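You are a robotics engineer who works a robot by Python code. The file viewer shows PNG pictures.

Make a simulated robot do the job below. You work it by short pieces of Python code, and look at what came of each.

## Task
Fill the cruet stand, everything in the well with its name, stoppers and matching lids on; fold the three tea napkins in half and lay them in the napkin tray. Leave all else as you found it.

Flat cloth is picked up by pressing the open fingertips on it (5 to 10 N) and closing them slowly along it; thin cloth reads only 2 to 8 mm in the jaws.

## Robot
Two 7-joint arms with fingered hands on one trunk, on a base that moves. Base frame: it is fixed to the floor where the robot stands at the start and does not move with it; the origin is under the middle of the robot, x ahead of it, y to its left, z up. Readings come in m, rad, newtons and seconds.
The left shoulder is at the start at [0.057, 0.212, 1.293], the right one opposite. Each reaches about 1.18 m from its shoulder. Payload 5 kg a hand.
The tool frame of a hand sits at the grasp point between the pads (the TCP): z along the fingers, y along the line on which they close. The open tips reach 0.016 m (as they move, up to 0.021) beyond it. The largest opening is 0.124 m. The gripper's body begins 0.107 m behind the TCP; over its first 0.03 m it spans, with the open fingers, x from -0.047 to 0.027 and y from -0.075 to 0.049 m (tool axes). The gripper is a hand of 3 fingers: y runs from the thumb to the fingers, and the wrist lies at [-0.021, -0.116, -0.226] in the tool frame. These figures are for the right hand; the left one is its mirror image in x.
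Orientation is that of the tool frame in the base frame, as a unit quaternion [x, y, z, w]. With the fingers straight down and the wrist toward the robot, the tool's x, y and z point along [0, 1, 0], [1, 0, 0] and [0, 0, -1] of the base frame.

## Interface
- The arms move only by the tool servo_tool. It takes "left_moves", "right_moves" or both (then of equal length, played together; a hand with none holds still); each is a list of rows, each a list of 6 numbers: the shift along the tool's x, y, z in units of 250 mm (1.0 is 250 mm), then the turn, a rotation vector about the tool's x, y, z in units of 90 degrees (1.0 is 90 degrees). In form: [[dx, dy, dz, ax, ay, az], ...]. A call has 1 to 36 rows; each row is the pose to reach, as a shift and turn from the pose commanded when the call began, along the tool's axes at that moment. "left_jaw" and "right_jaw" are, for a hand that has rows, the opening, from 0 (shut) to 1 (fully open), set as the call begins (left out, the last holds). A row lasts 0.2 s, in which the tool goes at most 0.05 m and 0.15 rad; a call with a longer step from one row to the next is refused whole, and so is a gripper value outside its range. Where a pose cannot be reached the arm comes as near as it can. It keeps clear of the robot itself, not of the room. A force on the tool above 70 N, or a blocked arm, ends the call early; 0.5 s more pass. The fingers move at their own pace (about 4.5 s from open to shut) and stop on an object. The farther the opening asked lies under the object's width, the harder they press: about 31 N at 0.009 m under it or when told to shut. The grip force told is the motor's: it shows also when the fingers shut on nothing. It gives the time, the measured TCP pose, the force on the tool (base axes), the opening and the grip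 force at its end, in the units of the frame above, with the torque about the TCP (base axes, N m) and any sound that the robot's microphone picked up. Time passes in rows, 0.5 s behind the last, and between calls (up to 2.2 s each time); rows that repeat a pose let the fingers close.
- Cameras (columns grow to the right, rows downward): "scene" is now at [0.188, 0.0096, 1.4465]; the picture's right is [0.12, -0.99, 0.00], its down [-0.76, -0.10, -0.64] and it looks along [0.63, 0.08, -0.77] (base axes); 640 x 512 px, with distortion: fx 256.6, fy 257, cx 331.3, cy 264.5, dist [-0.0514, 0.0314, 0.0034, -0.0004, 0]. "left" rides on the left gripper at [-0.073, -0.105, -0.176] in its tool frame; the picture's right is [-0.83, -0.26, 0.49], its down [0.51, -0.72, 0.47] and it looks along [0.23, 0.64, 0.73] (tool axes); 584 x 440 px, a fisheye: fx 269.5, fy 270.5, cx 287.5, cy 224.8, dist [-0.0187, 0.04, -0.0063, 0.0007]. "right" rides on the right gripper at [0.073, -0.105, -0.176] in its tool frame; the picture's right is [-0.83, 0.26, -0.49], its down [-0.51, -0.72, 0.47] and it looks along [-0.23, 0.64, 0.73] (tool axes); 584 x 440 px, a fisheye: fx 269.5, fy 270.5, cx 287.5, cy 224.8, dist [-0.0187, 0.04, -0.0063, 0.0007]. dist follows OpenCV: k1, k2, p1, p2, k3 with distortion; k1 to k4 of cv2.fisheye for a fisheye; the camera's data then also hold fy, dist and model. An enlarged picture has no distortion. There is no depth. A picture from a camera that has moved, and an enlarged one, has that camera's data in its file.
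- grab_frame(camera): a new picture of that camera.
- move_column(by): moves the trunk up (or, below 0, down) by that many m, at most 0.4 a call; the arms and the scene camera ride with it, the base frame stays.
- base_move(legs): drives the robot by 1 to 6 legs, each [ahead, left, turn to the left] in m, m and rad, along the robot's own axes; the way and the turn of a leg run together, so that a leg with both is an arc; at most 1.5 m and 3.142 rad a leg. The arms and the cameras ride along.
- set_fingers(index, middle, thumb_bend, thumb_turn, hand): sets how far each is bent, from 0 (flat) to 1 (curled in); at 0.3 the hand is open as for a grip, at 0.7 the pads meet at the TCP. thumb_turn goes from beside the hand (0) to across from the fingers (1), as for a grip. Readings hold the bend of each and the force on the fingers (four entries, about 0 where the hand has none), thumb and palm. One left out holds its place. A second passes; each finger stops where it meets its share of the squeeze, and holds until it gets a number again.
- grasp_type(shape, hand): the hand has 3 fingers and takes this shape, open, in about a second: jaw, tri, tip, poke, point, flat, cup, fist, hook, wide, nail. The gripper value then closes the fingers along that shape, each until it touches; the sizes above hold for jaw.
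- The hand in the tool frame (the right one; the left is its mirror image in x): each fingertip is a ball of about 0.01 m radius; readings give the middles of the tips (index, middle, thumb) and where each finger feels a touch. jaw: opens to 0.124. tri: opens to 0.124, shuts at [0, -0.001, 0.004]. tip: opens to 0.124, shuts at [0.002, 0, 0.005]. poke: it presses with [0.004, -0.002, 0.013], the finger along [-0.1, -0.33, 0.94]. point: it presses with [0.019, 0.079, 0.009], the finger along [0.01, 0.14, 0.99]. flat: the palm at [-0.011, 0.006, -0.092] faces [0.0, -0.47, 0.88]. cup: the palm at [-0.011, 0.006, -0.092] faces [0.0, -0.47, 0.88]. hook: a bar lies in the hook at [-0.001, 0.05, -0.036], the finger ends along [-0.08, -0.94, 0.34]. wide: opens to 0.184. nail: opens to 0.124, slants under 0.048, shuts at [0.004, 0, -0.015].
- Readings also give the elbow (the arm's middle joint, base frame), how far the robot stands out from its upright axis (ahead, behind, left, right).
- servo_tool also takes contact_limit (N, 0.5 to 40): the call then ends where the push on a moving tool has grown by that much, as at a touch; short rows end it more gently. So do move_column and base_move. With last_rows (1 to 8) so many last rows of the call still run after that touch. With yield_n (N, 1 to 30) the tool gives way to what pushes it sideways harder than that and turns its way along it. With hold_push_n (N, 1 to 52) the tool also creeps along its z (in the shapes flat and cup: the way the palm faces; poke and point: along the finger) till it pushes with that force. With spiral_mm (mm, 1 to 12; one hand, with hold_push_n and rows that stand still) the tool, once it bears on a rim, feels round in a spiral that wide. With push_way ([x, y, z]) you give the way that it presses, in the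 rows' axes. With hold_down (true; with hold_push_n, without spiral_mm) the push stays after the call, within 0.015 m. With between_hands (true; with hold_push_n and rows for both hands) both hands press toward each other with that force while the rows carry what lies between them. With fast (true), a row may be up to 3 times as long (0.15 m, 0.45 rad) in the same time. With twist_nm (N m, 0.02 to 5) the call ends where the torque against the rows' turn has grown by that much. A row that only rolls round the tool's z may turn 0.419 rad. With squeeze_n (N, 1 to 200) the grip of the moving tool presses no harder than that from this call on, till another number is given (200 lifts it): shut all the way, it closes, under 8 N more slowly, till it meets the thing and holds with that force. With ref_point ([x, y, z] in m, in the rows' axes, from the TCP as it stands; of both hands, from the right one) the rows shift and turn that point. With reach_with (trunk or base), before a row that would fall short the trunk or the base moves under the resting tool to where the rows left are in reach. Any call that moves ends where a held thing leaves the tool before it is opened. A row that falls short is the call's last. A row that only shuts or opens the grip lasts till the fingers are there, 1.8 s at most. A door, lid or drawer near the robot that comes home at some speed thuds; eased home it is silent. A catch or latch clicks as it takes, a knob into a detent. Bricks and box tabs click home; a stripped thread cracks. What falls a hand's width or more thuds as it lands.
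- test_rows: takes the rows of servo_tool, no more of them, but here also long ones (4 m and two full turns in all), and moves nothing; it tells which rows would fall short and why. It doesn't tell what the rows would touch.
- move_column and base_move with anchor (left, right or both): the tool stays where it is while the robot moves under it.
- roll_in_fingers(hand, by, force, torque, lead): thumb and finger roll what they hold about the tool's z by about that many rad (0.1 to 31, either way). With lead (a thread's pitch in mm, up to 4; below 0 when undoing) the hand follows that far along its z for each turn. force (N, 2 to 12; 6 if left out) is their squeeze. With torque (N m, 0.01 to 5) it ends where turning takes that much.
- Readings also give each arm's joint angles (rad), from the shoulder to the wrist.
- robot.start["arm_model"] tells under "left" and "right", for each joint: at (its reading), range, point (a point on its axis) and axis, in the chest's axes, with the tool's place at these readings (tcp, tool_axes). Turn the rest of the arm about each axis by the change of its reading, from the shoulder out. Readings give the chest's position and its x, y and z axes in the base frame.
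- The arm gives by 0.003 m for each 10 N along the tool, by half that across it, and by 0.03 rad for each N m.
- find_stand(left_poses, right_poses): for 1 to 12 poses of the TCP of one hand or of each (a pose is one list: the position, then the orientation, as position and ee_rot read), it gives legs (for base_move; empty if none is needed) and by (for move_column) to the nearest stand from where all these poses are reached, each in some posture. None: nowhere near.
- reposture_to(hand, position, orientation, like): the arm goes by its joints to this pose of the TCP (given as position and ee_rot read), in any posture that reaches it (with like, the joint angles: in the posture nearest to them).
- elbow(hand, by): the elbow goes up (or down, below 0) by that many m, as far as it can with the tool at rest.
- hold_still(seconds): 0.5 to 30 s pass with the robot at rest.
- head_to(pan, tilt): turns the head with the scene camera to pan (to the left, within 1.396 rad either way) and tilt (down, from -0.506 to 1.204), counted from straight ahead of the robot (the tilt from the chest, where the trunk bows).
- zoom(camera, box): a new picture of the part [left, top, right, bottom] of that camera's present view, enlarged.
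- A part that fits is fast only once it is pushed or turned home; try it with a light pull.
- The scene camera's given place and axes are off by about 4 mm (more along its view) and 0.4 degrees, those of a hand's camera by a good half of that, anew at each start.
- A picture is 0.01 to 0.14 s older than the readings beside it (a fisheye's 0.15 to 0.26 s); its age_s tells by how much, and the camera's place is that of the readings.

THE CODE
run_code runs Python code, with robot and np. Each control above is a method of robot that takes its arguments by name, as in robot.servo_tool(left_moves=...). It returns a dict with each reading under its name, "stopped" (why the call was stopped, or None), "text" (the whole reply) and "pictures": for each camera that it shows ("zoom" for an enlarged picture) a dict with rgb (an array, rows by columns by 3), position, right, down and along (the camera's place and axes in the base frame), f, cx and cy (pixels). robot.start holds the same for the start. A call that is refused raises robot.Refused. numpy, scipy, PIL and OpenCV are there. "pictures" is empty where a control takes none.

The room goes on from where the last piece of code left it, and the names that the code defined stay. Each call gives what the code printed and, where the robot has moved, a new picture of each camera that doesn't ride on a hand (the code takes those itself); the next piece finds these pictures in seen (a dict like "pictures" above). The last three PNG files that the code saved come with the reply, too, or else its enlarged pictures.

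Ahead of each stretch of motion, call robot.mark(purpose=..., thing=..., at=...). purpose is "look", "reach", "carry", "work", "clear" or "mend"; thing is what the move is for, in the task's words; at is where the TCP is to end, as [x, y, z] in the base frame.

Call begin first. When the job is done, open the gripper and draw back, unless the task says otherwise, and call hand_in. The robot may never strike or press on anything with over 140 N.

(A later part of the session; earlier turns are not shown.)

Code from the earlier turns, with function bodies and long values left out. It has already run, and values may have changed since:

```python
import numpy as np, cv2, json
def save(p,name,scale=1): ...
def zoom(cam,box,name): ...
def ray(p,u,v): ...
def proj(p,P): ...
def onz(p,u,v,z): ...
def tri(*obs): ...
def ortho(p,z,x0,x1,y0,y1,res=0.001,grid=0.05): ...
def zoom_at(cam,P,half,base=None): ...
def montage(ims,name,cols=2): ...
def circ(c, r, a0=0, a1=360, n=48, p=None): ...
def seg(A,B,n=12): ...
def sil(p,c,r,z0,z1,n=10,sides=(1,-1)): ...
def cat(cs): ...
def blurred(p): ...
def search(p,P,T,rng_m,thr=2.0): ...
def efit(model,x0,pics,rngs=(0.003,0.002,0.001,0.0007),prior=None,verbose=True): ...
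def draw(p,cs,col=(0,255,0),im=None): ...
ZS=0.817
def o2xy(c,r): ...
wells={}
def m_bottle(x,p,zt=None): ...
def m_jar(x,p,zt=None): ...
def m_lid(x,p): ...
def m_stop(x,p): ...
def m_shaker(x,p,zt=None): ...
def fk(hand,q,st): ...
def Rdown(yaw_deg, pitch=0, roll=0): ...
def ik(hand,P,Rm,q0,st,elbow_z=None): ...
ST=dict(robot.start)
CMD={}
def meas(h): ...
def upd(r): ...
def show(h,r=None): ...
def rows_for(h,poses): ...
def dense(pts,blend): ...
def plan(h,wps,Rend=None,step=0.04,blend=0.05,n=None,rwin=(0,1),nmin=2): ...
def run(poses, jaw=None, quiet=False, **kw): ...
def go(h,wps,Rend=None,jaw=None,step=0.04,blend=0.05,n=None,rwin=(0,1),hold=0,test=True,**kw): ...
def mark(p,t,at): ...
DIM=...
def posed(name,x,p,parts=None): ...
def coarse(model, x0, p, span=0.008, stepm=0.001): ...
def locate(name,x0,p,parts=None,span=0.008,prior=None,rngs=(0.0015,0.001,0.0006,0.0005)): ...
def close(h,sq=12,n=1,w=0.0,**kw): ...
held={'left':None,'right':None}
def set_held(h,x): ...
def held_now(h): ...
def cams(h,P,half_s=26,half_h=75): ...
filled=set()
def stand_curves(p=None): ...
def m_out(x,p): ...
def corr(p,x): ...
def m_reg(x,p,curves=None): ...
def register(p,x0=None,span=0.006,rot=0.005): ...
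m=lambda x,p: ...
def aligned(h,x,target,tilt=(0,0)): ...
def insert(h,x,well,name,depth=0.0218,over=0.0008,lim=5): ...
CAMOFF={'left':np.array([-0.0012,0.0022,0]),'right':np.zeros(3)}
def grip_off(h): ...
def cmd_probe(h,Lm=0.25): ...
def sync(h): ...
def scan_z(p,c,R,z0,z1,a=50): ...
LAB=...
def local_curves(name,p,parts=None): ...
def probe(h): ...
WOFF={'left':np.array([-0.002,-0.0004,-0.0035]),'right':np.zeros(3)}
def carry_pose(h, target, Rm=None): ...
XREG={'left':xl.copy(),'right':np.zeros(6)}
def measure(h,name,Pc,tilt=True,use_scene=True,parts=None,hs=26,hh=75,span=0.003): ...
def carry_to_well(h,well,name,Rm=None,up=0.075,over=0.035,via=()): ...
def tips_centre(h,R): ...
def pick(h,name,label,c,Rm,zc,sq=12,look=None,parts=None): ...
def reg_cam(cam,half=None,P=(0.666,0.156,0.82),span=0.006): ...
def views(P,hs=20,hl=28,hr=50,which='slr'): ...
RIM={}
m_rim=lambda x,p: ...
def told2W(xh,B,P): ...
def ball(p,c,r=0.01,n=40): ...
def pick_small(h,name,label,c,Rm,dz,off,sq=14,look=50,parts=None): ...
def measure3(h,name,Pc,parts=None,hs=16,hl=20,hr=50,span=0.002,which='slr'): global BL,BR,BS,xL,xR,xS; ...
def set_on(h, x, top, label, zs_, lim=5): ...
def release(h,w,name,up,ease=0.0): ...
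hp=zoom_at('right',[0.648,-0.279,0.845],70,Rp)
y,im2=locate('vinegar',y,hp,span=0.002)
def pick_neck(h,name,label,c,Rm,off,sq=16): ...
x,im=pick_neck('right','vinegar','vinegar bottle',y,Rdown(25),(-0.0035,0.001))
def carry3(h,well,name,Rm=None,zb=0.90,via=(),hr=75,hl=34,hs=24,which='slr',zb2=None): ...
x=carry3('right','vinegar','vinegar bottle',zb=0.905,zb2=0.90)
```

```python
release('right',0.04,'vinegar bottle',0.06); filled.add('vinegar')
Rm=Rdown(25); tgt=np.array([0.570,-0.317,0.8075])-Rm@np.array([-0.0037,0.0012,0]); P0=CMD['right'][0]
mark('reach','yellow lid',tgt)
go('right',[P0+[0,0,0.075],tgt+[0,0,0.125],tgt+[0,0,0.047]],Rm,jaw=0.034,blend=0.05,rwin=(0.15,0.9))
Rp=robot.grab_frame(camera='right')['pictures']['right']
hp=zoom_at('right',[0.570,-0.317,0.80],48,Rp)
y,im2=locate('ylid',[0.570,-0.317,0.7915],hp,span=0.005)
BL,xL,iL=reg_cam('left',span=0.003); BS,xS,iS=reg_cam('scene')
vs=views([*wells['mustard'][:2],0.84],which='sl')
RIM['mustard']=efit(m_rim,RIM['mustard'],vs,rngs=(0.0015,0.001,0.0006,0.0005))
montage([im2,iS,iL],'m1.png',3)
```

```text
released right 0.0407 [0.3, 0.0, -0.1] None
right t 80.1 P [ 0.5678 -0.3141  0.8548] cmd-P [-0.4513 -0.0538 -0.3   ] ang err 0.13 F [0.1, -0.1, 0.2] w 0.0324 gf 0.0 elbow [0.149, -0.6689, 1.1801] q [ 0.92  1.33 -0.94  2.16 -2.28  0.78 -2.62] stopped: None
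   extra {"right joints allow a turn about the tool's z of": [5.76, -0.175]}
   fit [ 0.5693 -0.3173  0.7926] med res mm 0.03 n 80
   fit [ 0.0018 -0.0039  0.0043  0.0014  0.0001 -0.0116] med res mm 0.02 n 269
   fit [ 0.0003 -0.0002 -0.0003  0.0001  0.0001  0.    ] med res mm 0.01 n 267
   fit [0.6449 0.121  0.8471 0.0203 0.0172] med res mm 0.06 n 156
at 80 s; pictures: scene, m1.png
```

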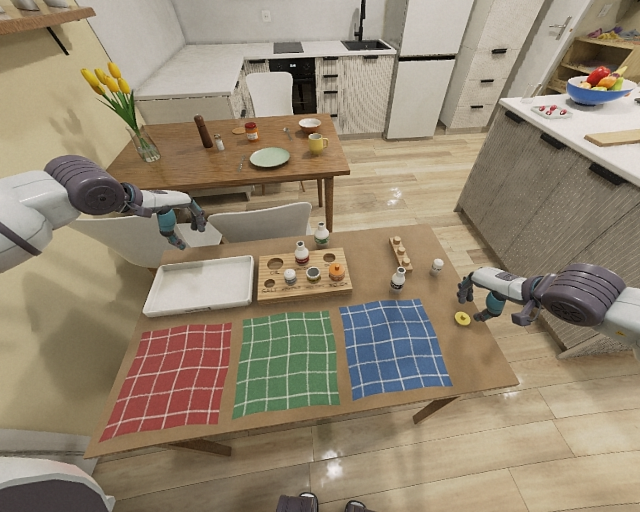

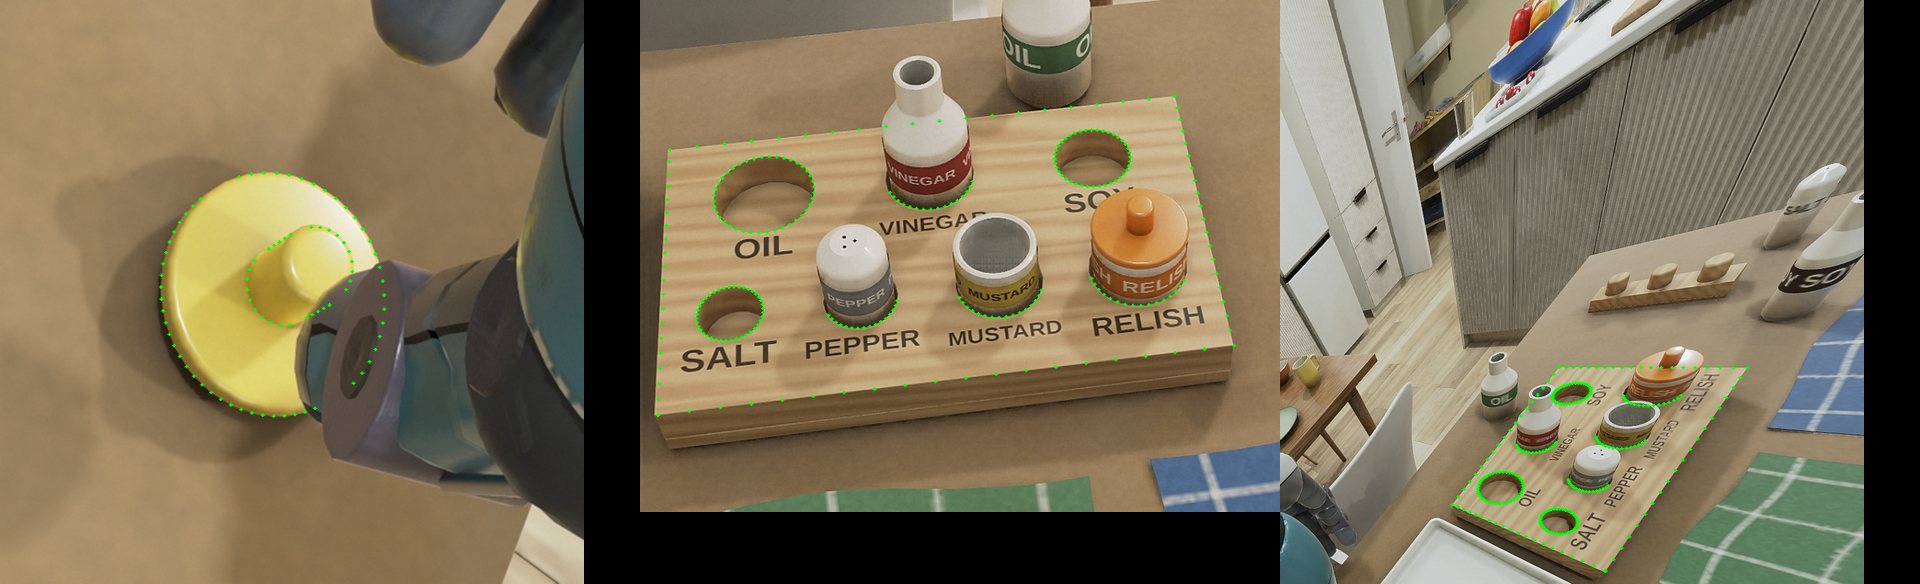

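```python
x,im=pick_small('right','ylid','yellow lid',[0.5697,-0.3174,0.7917],Rdown(25),0.016,(-0.0037,0.0012),parts=['disc'])
montage([im],'m2.png',1)
assert min(ST['right_finger forces'][4],ST['right_finger forces'][0]+ST['right_finger forces'][1])>3
set_held('right',[x[0],x[1],x[2],x[3]*0.7,x[4]*0.7])
WOFF['right']=np.array([-0.0047,0.0063,-0.0022])
P,Rn=carry_pose('right',RIM['mustard'][:3]+[0,0,0.019]+WOFF['right'],Rdown(14)); P0=CMD['right'][0]
mark('carry','yellow lid',P-[0,0,0.015])
go('right',[P0+[0,0,0.115],[0.585,-0.06,0.925],P+[0,0,0.035],P],Rn,blend=0.05,rwin=(0.15,0.85))
x,vs=measure3('right','ylid',RIM['mustard'][:3]+[0,0,0.012],parts=['disc'])
print((x[:3]-RIM['mustard'][:3])*1000,np.degrees(x[3:]),ST['right_fingertips'])
```

```text
right t 81.7 P [ 0.5672 -0.3142  0.8071] cmd-P [-0.1513 -0.3538  0.6   ] ang err 0.13 F [0.1, 0.1, 0.0] w 0.0324 gf 0.0 elbow [0.1509, -0.662, 1.1571] q [ 0.87  1.28 -0.97  2.11 -2.36  0.73 -2.61] stopped: None
   extra {"right joints allow a turn about the tool's z of": [5.934, -0.175]}
right t 83.5 P [ 0.5672 -0.3141  0.8075] cmd-P [-0.1513 -0.4538  0.2   ] ang err 0.13 F [0.1, 0.3, 0.3] w 0.0032 gf 10.1 elbow [0.1509, -0.6621, 1.158] q [ 0.87  1.28 -0.97  2.11 -2.36  0.73 -2.61] stopped: None
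   extra {'left_mean force': [0.4, 0.1, -0.04], 'right_mean force': [0.06, 0.14, 0.44], 'right_touch': [[0.0019, 0.0026, 0.0039], [-0.0106, 0.0082, 0.0039], [-0.0014, -0.0028, 0.0036]], "right joints allow a turn about the tool's z of": [5.934, -0.175]}
   tips [[0.0091, 0.005, 0.0039], [-0.0159, 0.0137, 0.005], [0.0011, -0.012, 0.0027]] ff [4.0, 5.9, 0.0, 0.0, 7.1, 0.0]
   fit [ 0.569  -0.3171  0.7941 -0.0056  0.0911] med res mm 0.05 n 45
   held (array([-0.0035,  0.0004,  0.0134]), array([-0.0351,  0.0858, -0.9957]))
right t 87.3 P [0.6382 0.1305 0.8783] cmd-P [-0.022   0.2523 -1.085 ] ang err 0.24 F [0.0, -0.1, 0.0] w 0.0 gf 10.5 elbow [0.4289, -0.3429, 1.0198] q [ 1.3   0.35 -1.3   1.94 -2.8   1.52 -2.02] stopped: None
   extra {'right_touch': [None, [-0.0108, 0.0073, 0.0041], [-0.002, -0.0039, 0.0039]], "right joints allow a turn about the tool's z of": [5.585, -1.047]}
   fit [ 0.0017 -0.0034  0.0043  0.0008  0.0006 -0.0113] med res mm 0.02 n 267
   fit [ 0.0053 -0.0041  0.0038  0.0021 -0.0021 -0.0027] med res mm 0.01 n 228
   fit [ 0.0002  0.     -0.0004 -0.     -0.0001 -0.    ] med res mm 0.12 n 218
   fit [ 0.6474  0.1214  0.8664  0.0253 -0.0399] med res mm 0.15 n 132
   expected [ 0.6458  0.123   0.869  -0.0035 -0.001 ]
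[ 2.4138  0.3888 19.2899] [ 1.4487 -2.2853] [[0.0092, 0.004, 0.0048], [-0.0162, 0.0121, 0.0051], [0.0004, -0.0109, 0.004]]
at 87 s; pictures: scene, m2.png, m1.png
```

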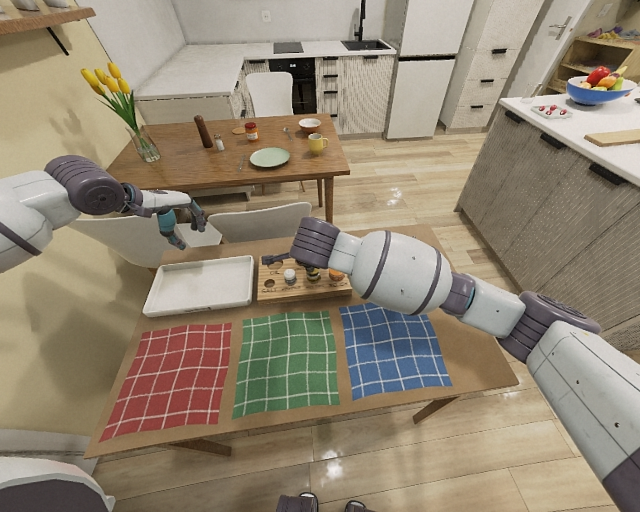

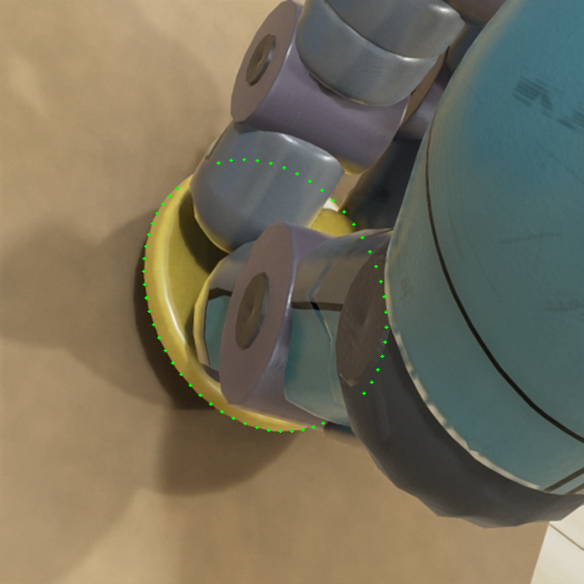

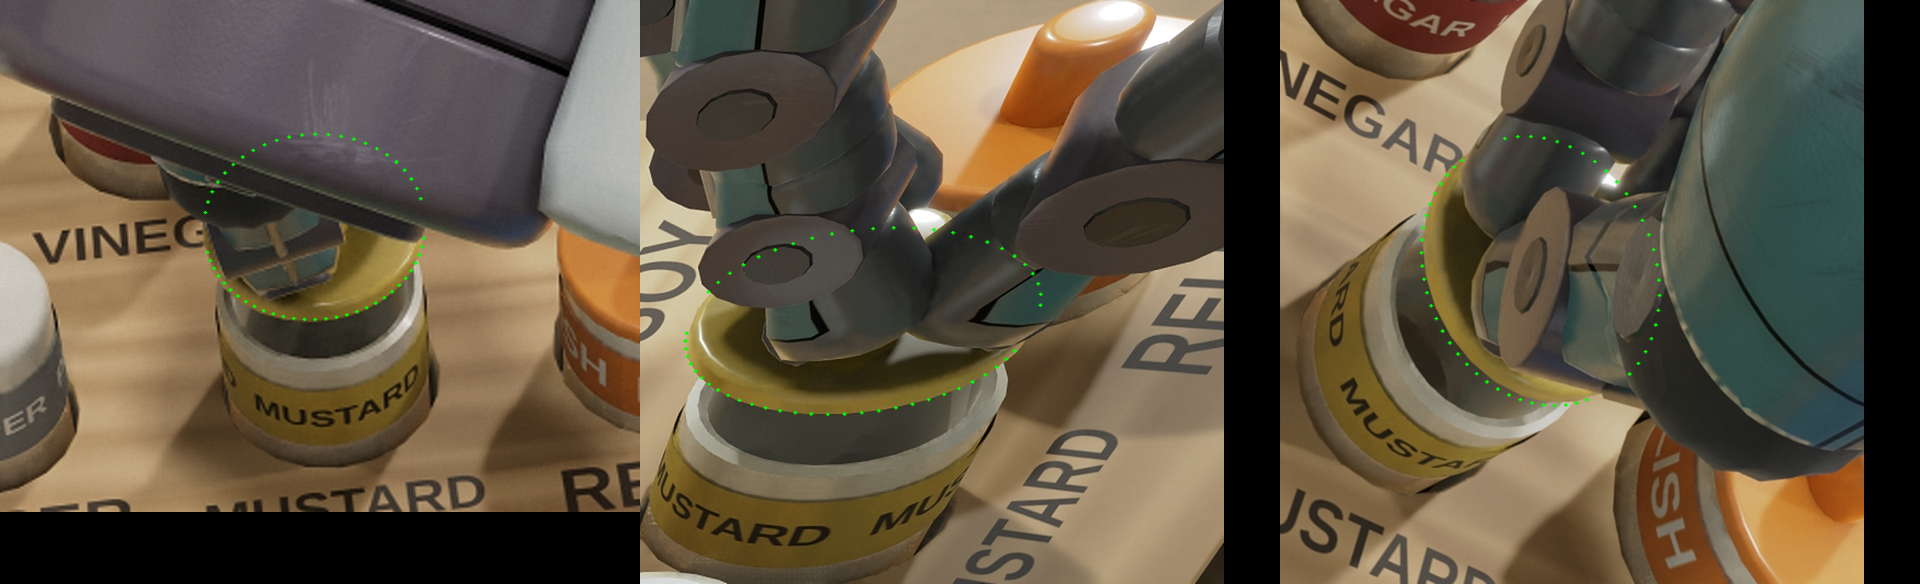

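```python
Ptop=set_on('right',x,RIM['mustard'][:3],'yellow lid',[0.015,0.013,0.011,0.009,0.007,0.0055,0.004,0.003])
x,vs=measure3('right','ylid',RIM['mustard'][:3]+[0,0,0.004],parts=['disc'])
print((x[:3]-RIM['mustard'][:3])*1000,np.degrees(x[3:]))
```

```text
right t 89.8 P [0.636  0.1307 0.8633] cmd-P [ 0.294  -0.0006 -2.3956] ang err 0.25 F [0.1, -0.2, 4.5] w 0.0 gf 14.2 elbow [0.429, -0.338, 1.018] q [ 1.3   0.34 -1.31  1.91 -2.78  1.52 -2.03] stopped: None
   extra {'right_touch': [None, [-0.0123, 0.0071, 0.0047], [-0.0013, -0.0046, 0.0048]], "right joints allow a turn about the tool's z of": [5.585, -0.873]}
   origin above mouth mm 5.395612774957703 ff [0.0, 10.7, 0.1, 0.0, 15.2, 0.1] tips [[0.0081, 0.0022, 0.0024], [-0.0162, 0.0121, 0.0051], [0.0004, -0.0109, 0.004]]
   fit [ 0.0015 -0.0041  0.0047  0.0017 -0.0005 -0.0115] med res mm 0.01 n 266
   fit [ 0.0054 -0.0052  0.0024  0.0062 -0.0016 -0.0024] med res mm 0.04 n 229
   fit [ 0.0004  0.     -0.0005  0.     -0.0001 -0.    ] med res mm 0.12 n 211
   fit [ 0.644   0.1216  0.8512 -0.0152  0.0004] med res mm 0.11 n 141
   expected [ 0.6431  0.1226  0.8523 -0.0224  0.0366]
[-0.9228  0.5556  4.0856] [-0.8708  0.0255]
at 90 s; pictures: scene, m1.png
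```

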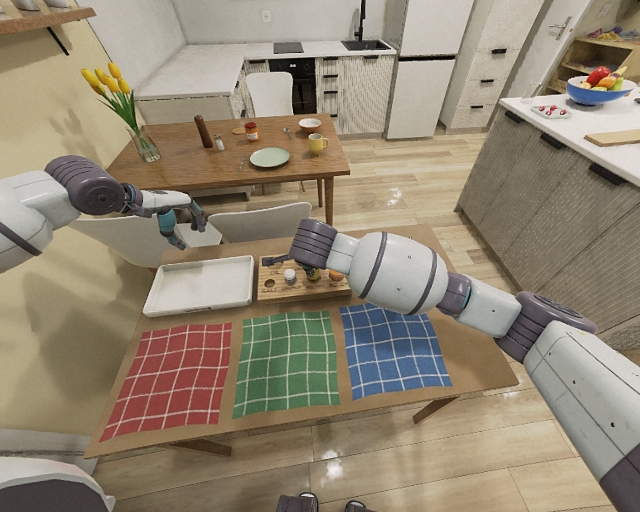

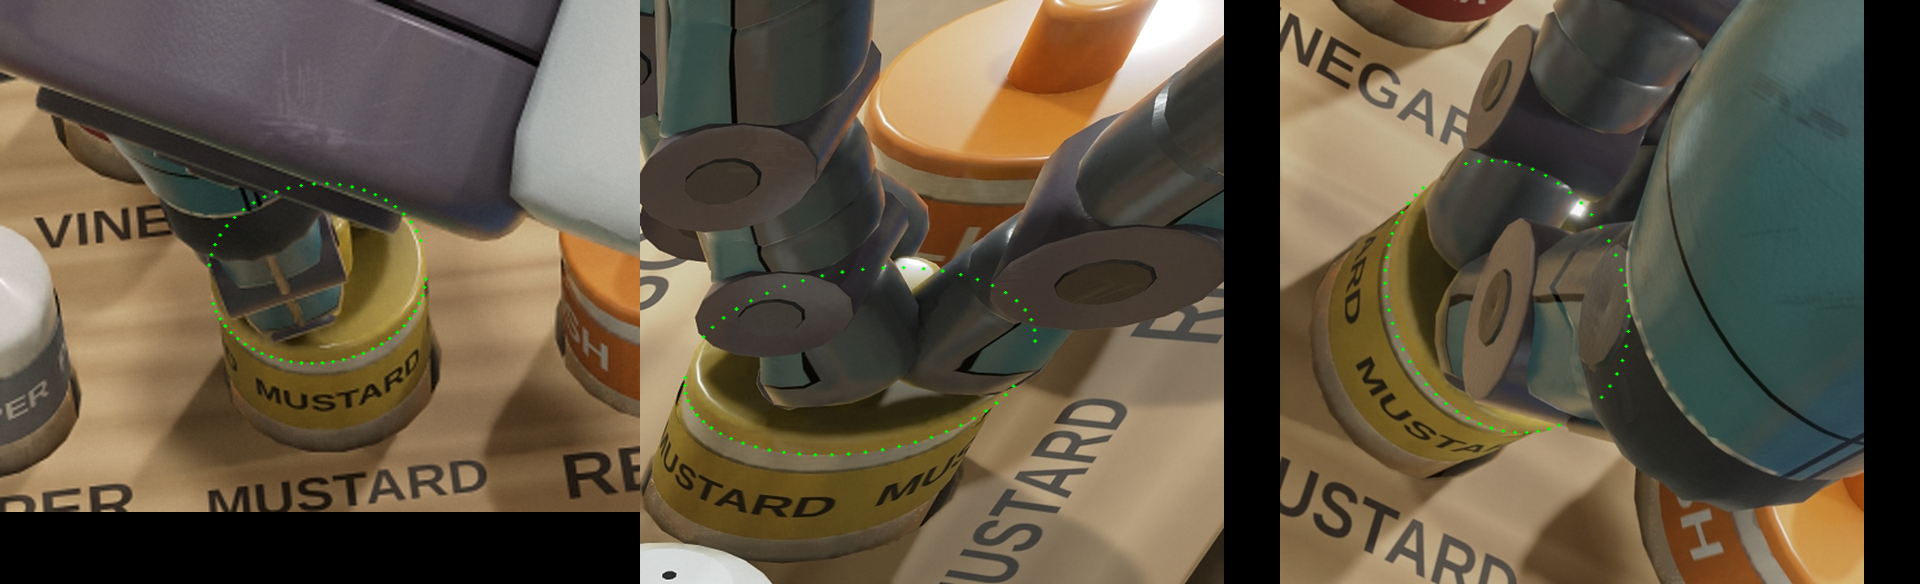

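```python
mark('work','yellow lid',CMD['right'][0]-[0,0,0.001])
z0=meas('right')[0][2]
r=run({'right':[CMD['right']]*3},hold_push_n=9); print('sank mm',(z0-meas('right')[0][2])*1000, ST['right_finger forces'])
probe('right')
release('right',0.028,'yellow lid',0.06,ease=0.002)
Rm=Rdown(25); tgt=np.array([0.732,-0.258,0.829])+Rm@np.array([0.003,0,0]); P0=CMD['right'][0]
mark('reach','salt shaker',tgt)
go('right',[P0+[0,0,0.09],tgt+[0,0,0.115],tgt+[0,0,0.06]],Rm,jaw=0.052,blend=0.04,rwin=(0.15,0.9))
Rp=robot.grab_frame(camera='right')['pictures']['right']
hp=zoom_at('right',[0.732,-0.258,0.815],55,Rp)
y,im2=locate('salt',[0.732,-0.258,0.782],hp,span=0.005,parts=['bot','side'],prior=[0.01,0.01,0.0005])
print(scan_z(hp,y,0.015,0.008,0.06))
xt=efit(lambda x,p:[circ([y[0]+x[2],y[1]+x[3],y[2]+x[0]],x[1])],[0.0636,0.0072,0,0],[hp],rngs=(0.002,0.001,0.0006),prior=[1,1,0.0002,0.0002])
S=robot.grab_frame(camera='scene')['pictures']['scene']
montage([draw(hp,[circ([y[0],y[1],y[2]+xt[0]],xt[1])],im=im2),zoom_at('scene',[0.66,0.10,0.84],20,S)],'m1.png')
```

```text
right t 90.6 P [0.6359 0.131  0.8631] cmd-P [ 0.1177 -0.3198 -1.8903] ang err 0.31 F [-0.1, -0.4, 8.2] w 0.0 gf 14.4 elbow [0.429, -0.338, 1.018] q [ 1.3   0.34 -1.31  1.91 -2.78  1.52 -2.03] stopped: None
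   extra {'left_mean force': [0.07, 0.22, -0.19], 'right_mean force': [-0.01, -0.28, 7.05], 'right_touch': [None, [-0.0117, 0.0068, 0.0057], [-0.0017, -0.0038, 0.005]], "right joints allow a turn about the tool's z of": [5.585, -0.873]}
sank mm 0.19999999999997797 [0.0, 12.2, 0.0, 0.1, 16.3, 0.0]
released right 0.0295 [0.1, -0.1, 0.0] None
right t 95.5 P [ 0.7307 -0.2549  0.8889] cmd-P [ 0.0321 -0.3811  0.1   ] ang err 0.16 F [0.2, 0.1, 0.2] w 0.0508 gf 0.1 elbow [0.2921, -0.6021, 1.142] q [ 1.33  1.02 -1.15  1.84 -2.14  0.93 -2.74] stopped: None
   extra {"right joints allow a turn about the tool's z of": [5.934, -0.175]}
   fit [ 0.73   -0.2553  0.7842] med res mm 0.06 n 67
[(np.float64(0.0345), np.float32(3.9)), (np.float64(0.0361), np.float32(2.9)), (np.float64(0.0404), np.float32(10.2)), (np.float64(0.0477), np.float32(4.4)), (np.float64(0.0493), np.float32(3.2))]
   fit [0.0652 0.0069 0.     0.0002] med res mm 0.02 n 40
at 96 s; pictures: scene, m1.png
```

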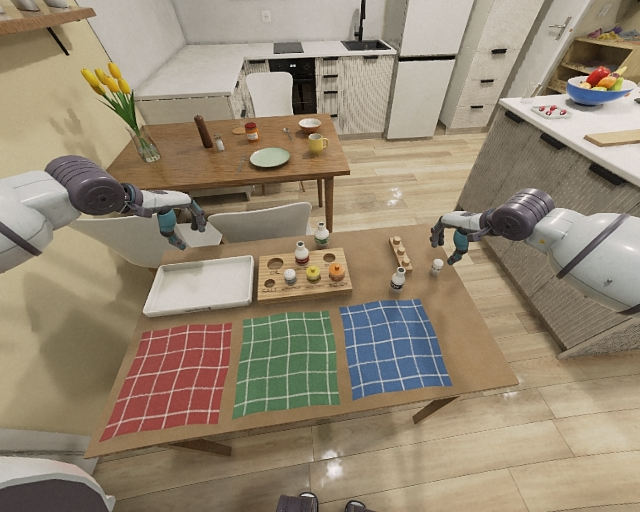

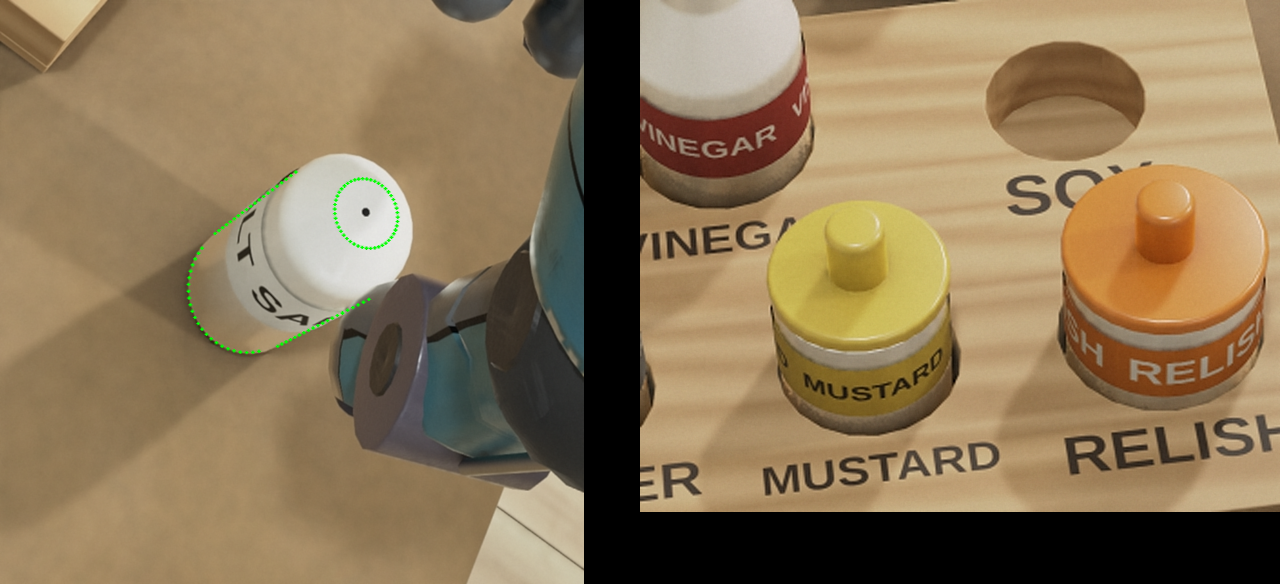

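```python
DIM['salt'].update(Ht=0.0652,rt=0.0069); LAB['salt']=(0.0283,0.0485)
CAMOFF['right']=np.array([0.0005,0.0002,0])
x=pick('right','salt','salt shaker',[0.731,-0.2553,0.7828],Rdown(25),0.831,sq=13)
assert ST['right_gripper_width']>0.014 and ST['right_grasp_force']>6
WOFF['right']=np.array([-0.005,0.007,-0.003])
held['right']=(held['right'][0],(held['right'][1]+np.array([0,0,-1.]))/np.linalg.norm(held['right'][1]+np.array([0,0,-1.])))
x=carry3('right','salt','salt shaker',Rm=Rdown(28),zb=0.90,zb2=0.895,hr=62,hl=36,hs=20)
```

```text
right t 96.9 P [ 0.7306 -0.2519  0.8314] cmd-P [-0.4447  0.0679 -0.4   ] ang err 0.16 F [-0.2, 0.4, 0.3] w 0.0508 gf 0.2 elbow [0.2911, -0.592, 1.1191] q [ 1.26  0.99 -1.17  1.78 -2.21  0.85 -2.74] stopped: None
   extra {"right joints allow a turn about the tool's z of": [5.934, -0.175]}
right t 98.8 P [ 0.7306 -0.2522  0.8307] cmd-P [-0.4447  0.3679  0.3   ] ang err 0.20 F [-0.2, 0.4, 0.2] w 0.0194 gf 9.8 elbow [0.2911, -0.592, 1.1191] q [ 1.26  0.99 -1.17  1.78 -2.21  0.85 -2.74] stopped: None
   extra {'left_mean force': [0.41, 0.21, 0.1], 'right_mean force': [0.11, 0.14, 0.39], 'right_touch': [[0.004, 0.0099, 0.0054], [-0.012, 0.0114, 0.004], [-0.0023, -0.0163, 0.0038]], "right joints allow a turn about the tool's z of": [5.934, -0.175]}
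   tips [[0.0095, 0.015, 0.005], [-0.0162, 0.018, 0.0046], [-0.0001, -0.0231, 0.003]] ff [7.2, 2.6, 0.1, 0.0, 9.3, 0.0]
   fit [ 0.7293 -0.2571  0.7851 -0.0015 -0.0193] med res mm 0.11 n 108
   held (array([-0.0038, -0.0032,  0.0456]), array([ 0.0085, -0.0185, -0.9998])) axis at tips [-0.0034 -0.0039  0.005 ] tips circle [-0.0055 -0.0015  0.0223]
right t 103.1 P [0.6064 0.2614 0.8712] cmd-P [-0.1926 -0.0966  0.3671] ang err 0.32 F [0.0, 0.0, -0.5] w 0.0169 gf 13.2 elbow [0.474, -0.2521, 1.0601] q [ 1.43  0.16 -1.45  1.77 -2.62  1.37 -2.07] stopped: None
   extra {'right_touch': [[0.0051, 0.0084, 0.0046], [-0.0122, 0.0126, 0.0048], [-0.0006, -0.0158, 0.0037]], "right joints allow a turn about the tool's z of": [5.236, -0.873]}
   fit [ 0.0091  0.0005  0.0056 -0.0122  0.0186 -0.0215] med res mm 0.63 n 231
   fit [ 0.0044 -0.0057  0.0033  0.006  -0.003  -0.0018] med res mm 0.12 n 214
   fit [ 0.0002 -0.0003 -0.0002 -0.      0.      0.    ] med res mm 0.15 n 168
   fit [0.6106 0.2506 0.8258 0.0151 0.0269] med res mm 0.14 n 302
   expected [0.6098 0.252  0.8292 0.0016 0.0032]
bottom minus well [0.8627 1.2059 8.7991] tilt [0.8629 1.5422]
at 103 s; pictures: scene, m2.png, m1.png
```

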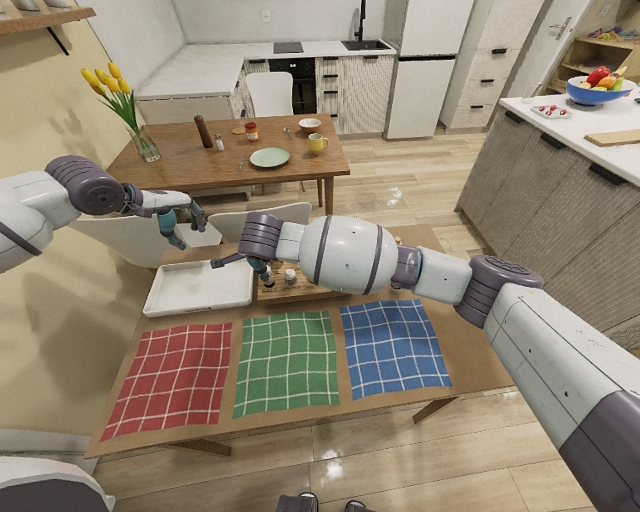

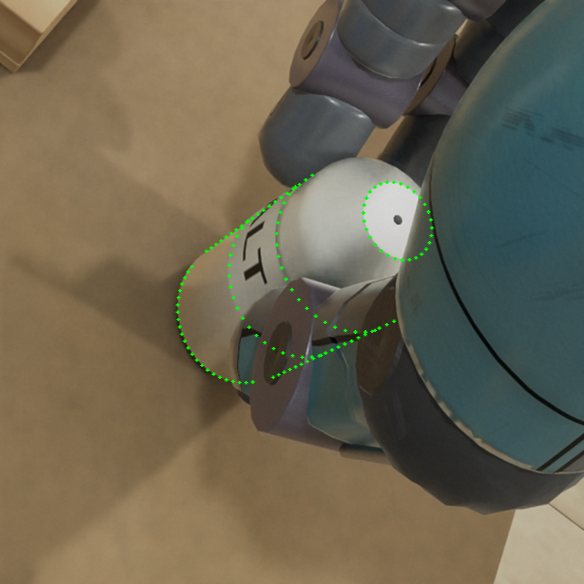

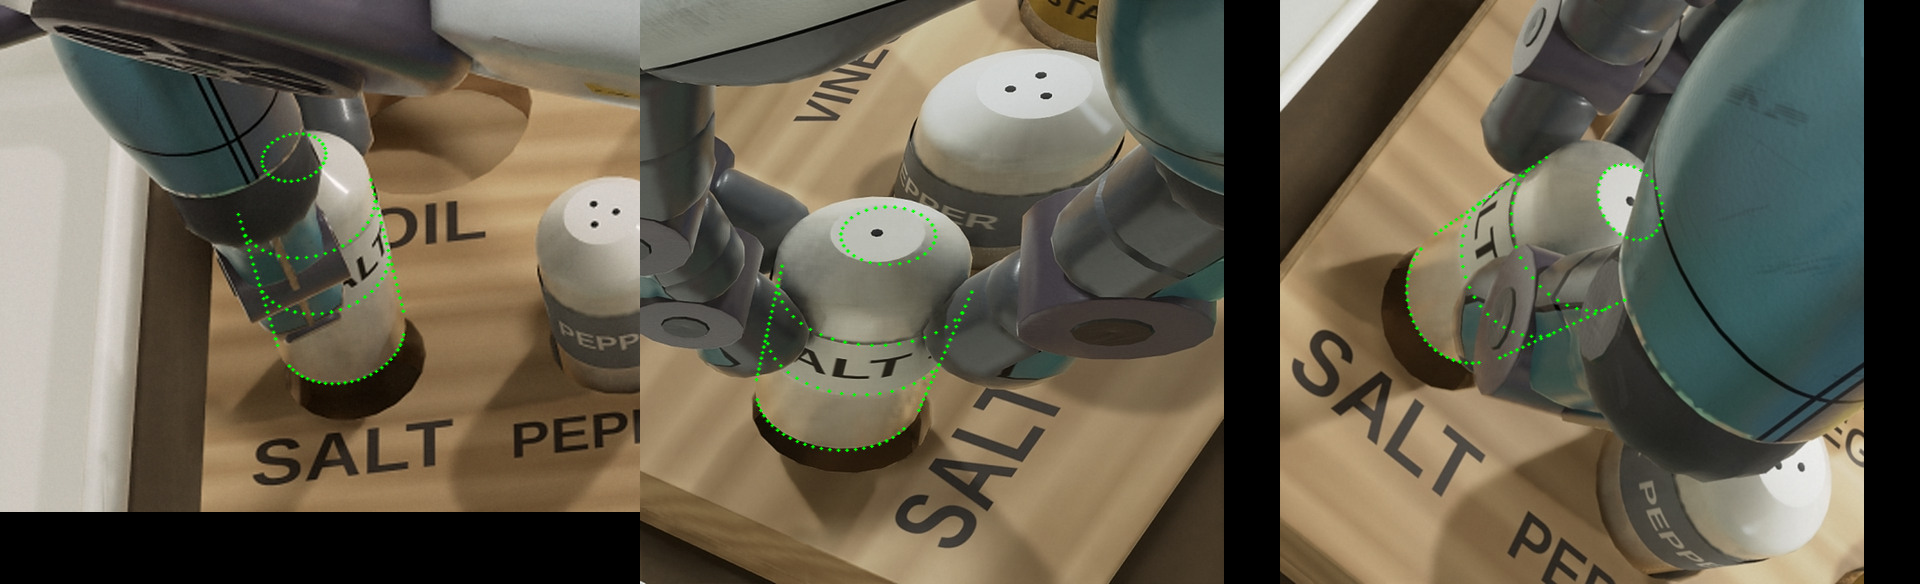

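```python
XL_PARK=np.array([0.0016,-0.0039,0.0044,0.0013,-0.0002,-0.0113]); XREG['left']=XL_PARK.copy(); xL=XL_PARK.copy()
vs=views([*wells['salt'][:2],0.85],20,36,62)
def local_reg(p,well,a=75):
    w=wells[well]; cv=lambda p:[circ([w[0],w[1],ZS],w[2],-a,a,30,p)]
    d=efit(lambda x,p:m_reg(x,p,cv),np.zeros(3),[p],rngs=(0.0015,0.001,0.0006),prior=[0.001]*3)
    return corr(p,d)
vs=[local_reg(p,'salt') for p in vs]
m=lambda x,p:posed('salt',x,p)
x=efit(m,x,vs,rngs=(0.002,0.0015,0.001,0.0006,0.0005),prior=[0.005]*3+[0.08]*2)
print('bottom minus well',(x[:3]-[*wells['salt'][:2],ZS])*1000,'tilt',np.degrees(x[3:]))
w=wells['salt']
montage([draw(p,[circ([w[0],w[1],ZS],w[2],-90,90,30,p)],(255,0,0),im=draw(p,m(x,p))) for p in vs],'m1.png',3)
```

```text
fit [-0.      0.0001 -0.    ] med res mm 0.04 n 33
   fit [ 0.     -0.0004  0.0001] med res mm 0.04 n 33
   fit [-0.0001  0.0002  0.    ] med res mm 0.05 n 33
   fit [0.6107 0.251  0.8252 0.014  0.0283] med res mm 0.13 n 314
bottom minus well [0.9409 1.602  8.2078] tilt [0.8011 1.6205]
at 103 s; pictures: m1.png
```

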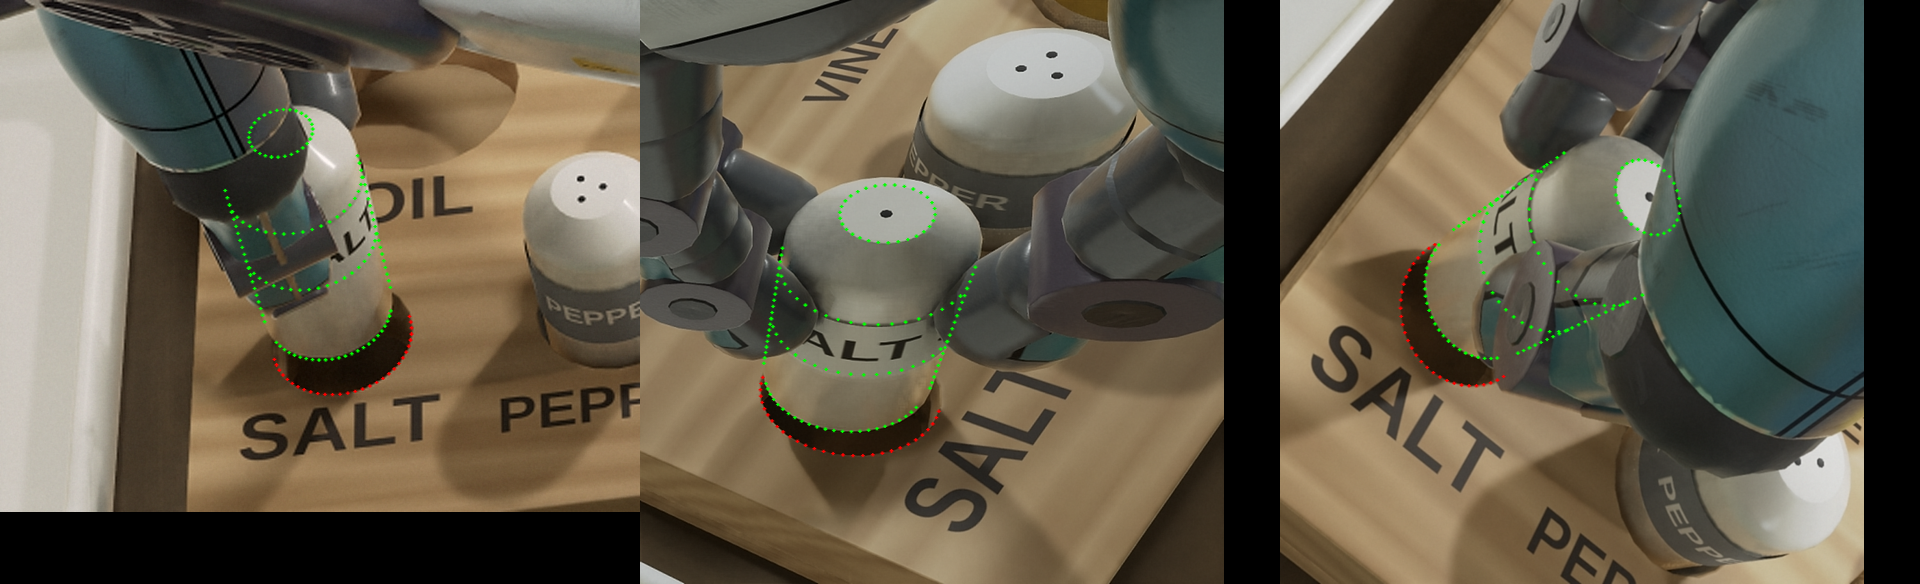

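```python
r=insert('right',x,'salt','salt shaker',depth=0.0208,over=0.0007)
```

```text
right t 105.3 P [0.6042 0.2611 0.8435] cmd-P [-0.2218 -0.7617 -1.6847] ang err 0.34 F [-0.3, -0.3, 3.9] w 0.0166 gf 13.1 elbow [0.468, -0.251, 1.05] q [ 1.41  0.16 -1.49  1.75 -2.69  1.35 -2.05] stopped: None
   extra {'right_touch': [[0.0034, 0.0075, 0.0054], [-0.0113, 0.0119, 0.0051], [-0.0012, -0.0151, 0.0045]], "right joints allow a turn about the tool's z of": [1.047, -0.873]}
   depth reached mm 19.815267731695396 ff [7.7, 5.8, 0.0, 0.0, 13.2, 0.0]
at 105 s; pictures: scene
```

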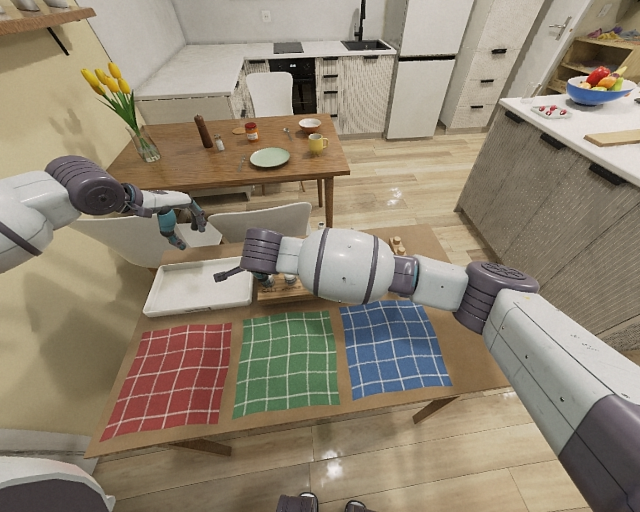

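```python
release('right',0.046,'salt shaker',0.09); filled.add('salt')
Rm=Rdown(25); tgt=np.array([0.652,-0.128,0.875])-Rm@np.array([-0.0055,0.0005,0]); P0=CMD['right'][0]
mark('reach','soy bottle',tgt)
go('right',[P0+[0,0,0.105],tgt+[0,0,0.075],tgt+[0,0,0.05]],Rm,blend=0.04,rwin=(0.15,0.9))
Rp=robot.grab_frame(camera='right')['pictures']['right']
hp=zoom_at('right',[0.652,-0.128,0.845],70,Rp)
y,im2=locate('soy',[0.652,-0.128,0.7815],hp,span=0.005)
BL=robot.grab_frame(camera='left')['pictures']['left']
montage([im2,zoom_at('left',[0.666,0.16,0.83],60,BL)],'m1.png')
```

```text
released right 0.0461 [0.0, 0.1, 0.0] None
right t 111.2 P [ 0.6493 -0.1238  0.9246] cmd-P [-0.0776  0.5734  0.4   ] ang err 0.23 F [-0.1, 0.0, 0.0] w 0.0461 gf 0.1 elbow [0.333, -0.5759, 1.1461] q [ 1.43  0.93 -1.28  2.11 -2.33  1.12 -2.36] stopped: None
   extra {"right joints allow a turn about the tool's z of": [5.585, -0.349]}
   fit [ 0.6505 -0.129   0.7803] med res mm 0.08 n 181
at 111 s; pictures: scene, m1.png
```

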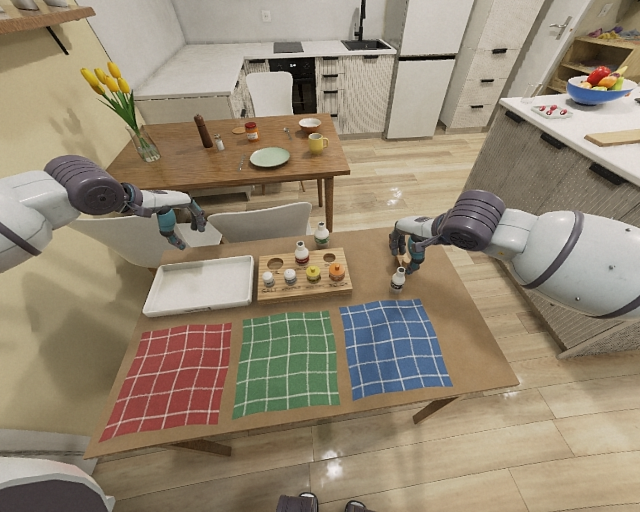

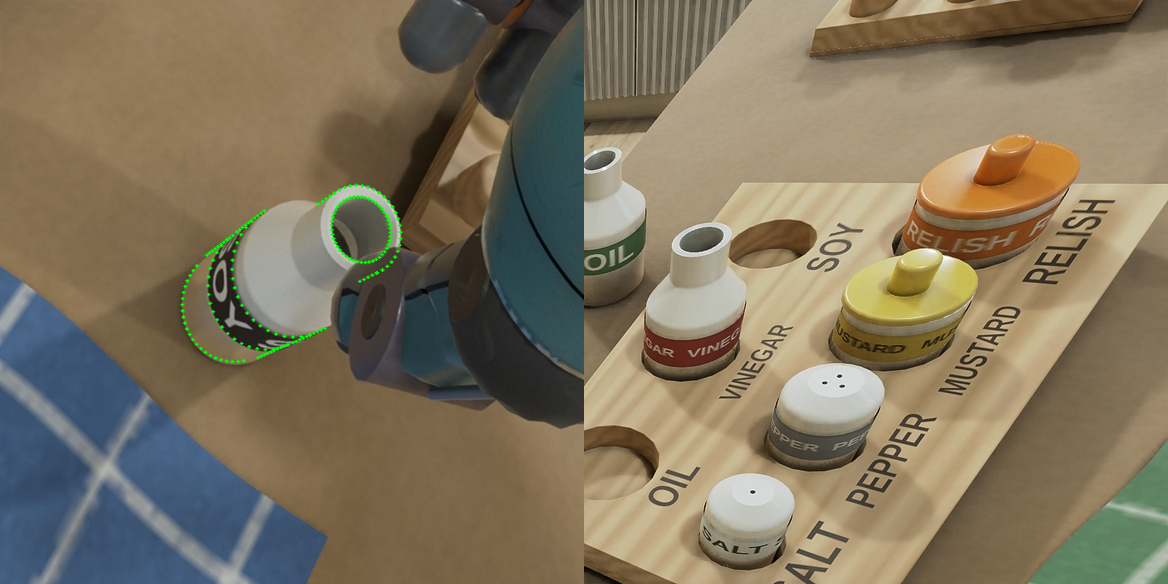

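```python
_reg_cam=reg_cam
PARK={'left':XL_PARK.copy(),'right':None}
def reg_cam(cam,**kw):
    B,x,im=_reg_cam(cam,**kw)
    if cam!='scene' and PARK[cam] is not None and (np.abs(x[:3]-PARK[cam][:3]).max()>0.0012 or np.abs(x[3:]-PARK[cam][3:]).max()>0.003):
        print('   (kept parked registration of',cam,')'); x=PARK[cam].copy(); XREG[cam]=x.copy()
    return B,x,im
x,im=pick_neck('right','soy','soy bottle',[y[0],y[1],0.781],Rdown(25),(-0.0055,0.0005))
montage([im],'m2.png',1)
assert ST['right_gripper_width']>0.007 and ST['right_grasp_force']>6
WOFF['right']=np.array([-0.004,0.005,-0.004])
x=carry3('right','soy','soy bottle',zb=0.885,zb2=0.885)
```

```text
right t 112.5 P [ 0.648  -0.1235  0.8749] cmd-P [-0.2774 -0.7195 -0.4   ] ang err 0.18 F [0.1, -0.2, 0.0] w 0.0461 gf 0.0 elbow [0.3258, -0.5719, 1.1249] q [ 1.37  0.92 -1.31  2.07 -2.42  1.06 -2.35] stopped: None
   extra {"right joints allow a turn about the tool's z of": [5.585, -0.524]}
right t 115.0 P [ 0.6479 -0.1235  0.8753] cmd-P [-0.1774 -0.7195 -0.8   ] ang err 0.18 F [-0.1, -0.2, 0.2] w 0.013 gf 10.7 elbow [0.3258, -0.5719, 1.1249] q [ 1.37  0.92 -1.31  2.07 -2.42  1.06 -2.35] stopped: None
   extra {'left_mean force': [0.38, -0.11, -0.12], 'right_mean force': [0.1, -0.04, 0.26], 'right_touch': [[0.0035, 0.0068, 0.0061], [-0.0127, 0.0102, 0.0043], [-0.0012, -0.0096, 0.0042]], "right joints allow a turn about the tool's z of": [5.585, -0.524]}
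   tips [[0.009, 0.0118, 0.004], [-0.0152, 0.0166, 0.0043], [0.0002, -0.0187, 0.0028]] ff [4.9, 5.1, 0.0, 0.0, 9.0, 0.0]
   fit [ 0.6511 -0.1286  0.7738 -0.0017  0.0456] med res mm 0.22 n 177
   held (array([-0.0061,  0.001 ,  0.1015]), array([-0.0171,  0.0393, -0.9991])) axis at tips [-0.0077  0.0048  0.005 ]
right t 117.9 P [0.7203 0.0947 0.9275] cmd-P [ 1.052  -0.0043 -1.2054] ang err 0.31 F [0.1, 0.0, -0.5] w 0.0112 gf 15.9 elbow [0.4639, -0.389, 1.111] q [ 1.52  0.45 -1.34  1.81 -2.48  1.25 -2.23] stopped: None
   extra {'right_touch': [[0.0025, 0.0069, 0.0047], [-0.0126, 0.0106, 0.0053], [-0.0028, -0.0101, 0.0046]], "right joints allow a turn about the tool's z of": [5.411, -0.524]}
   fit [ 0.0015 -0.0049  0.0049  0.0025  0.0002 -0.0108] med res mm 0.03 n 245
   fit [ 0.0041 -0.0048  0.0023  0.0043 -0.0032 -0.002 ] med res mm 0.02 n 245
   fit [ 0.0004 -0.0002 -0.0005  0.0002 -0.      0.0001] med res mm 0.01 n 241
   fit [ 0.7324  0.084   0.8293 -0.0129  0.0123] med res mm 0.30 n 406
   expected [ 0.7325  0.0857  0.8288 -0.0014  0.0051]
bottom minus well [-0.6993 -0.7084 12.3401] tilt [-0.7415  0.7047]
at 118 s; pictures: scene, m2.png, m1.png
```

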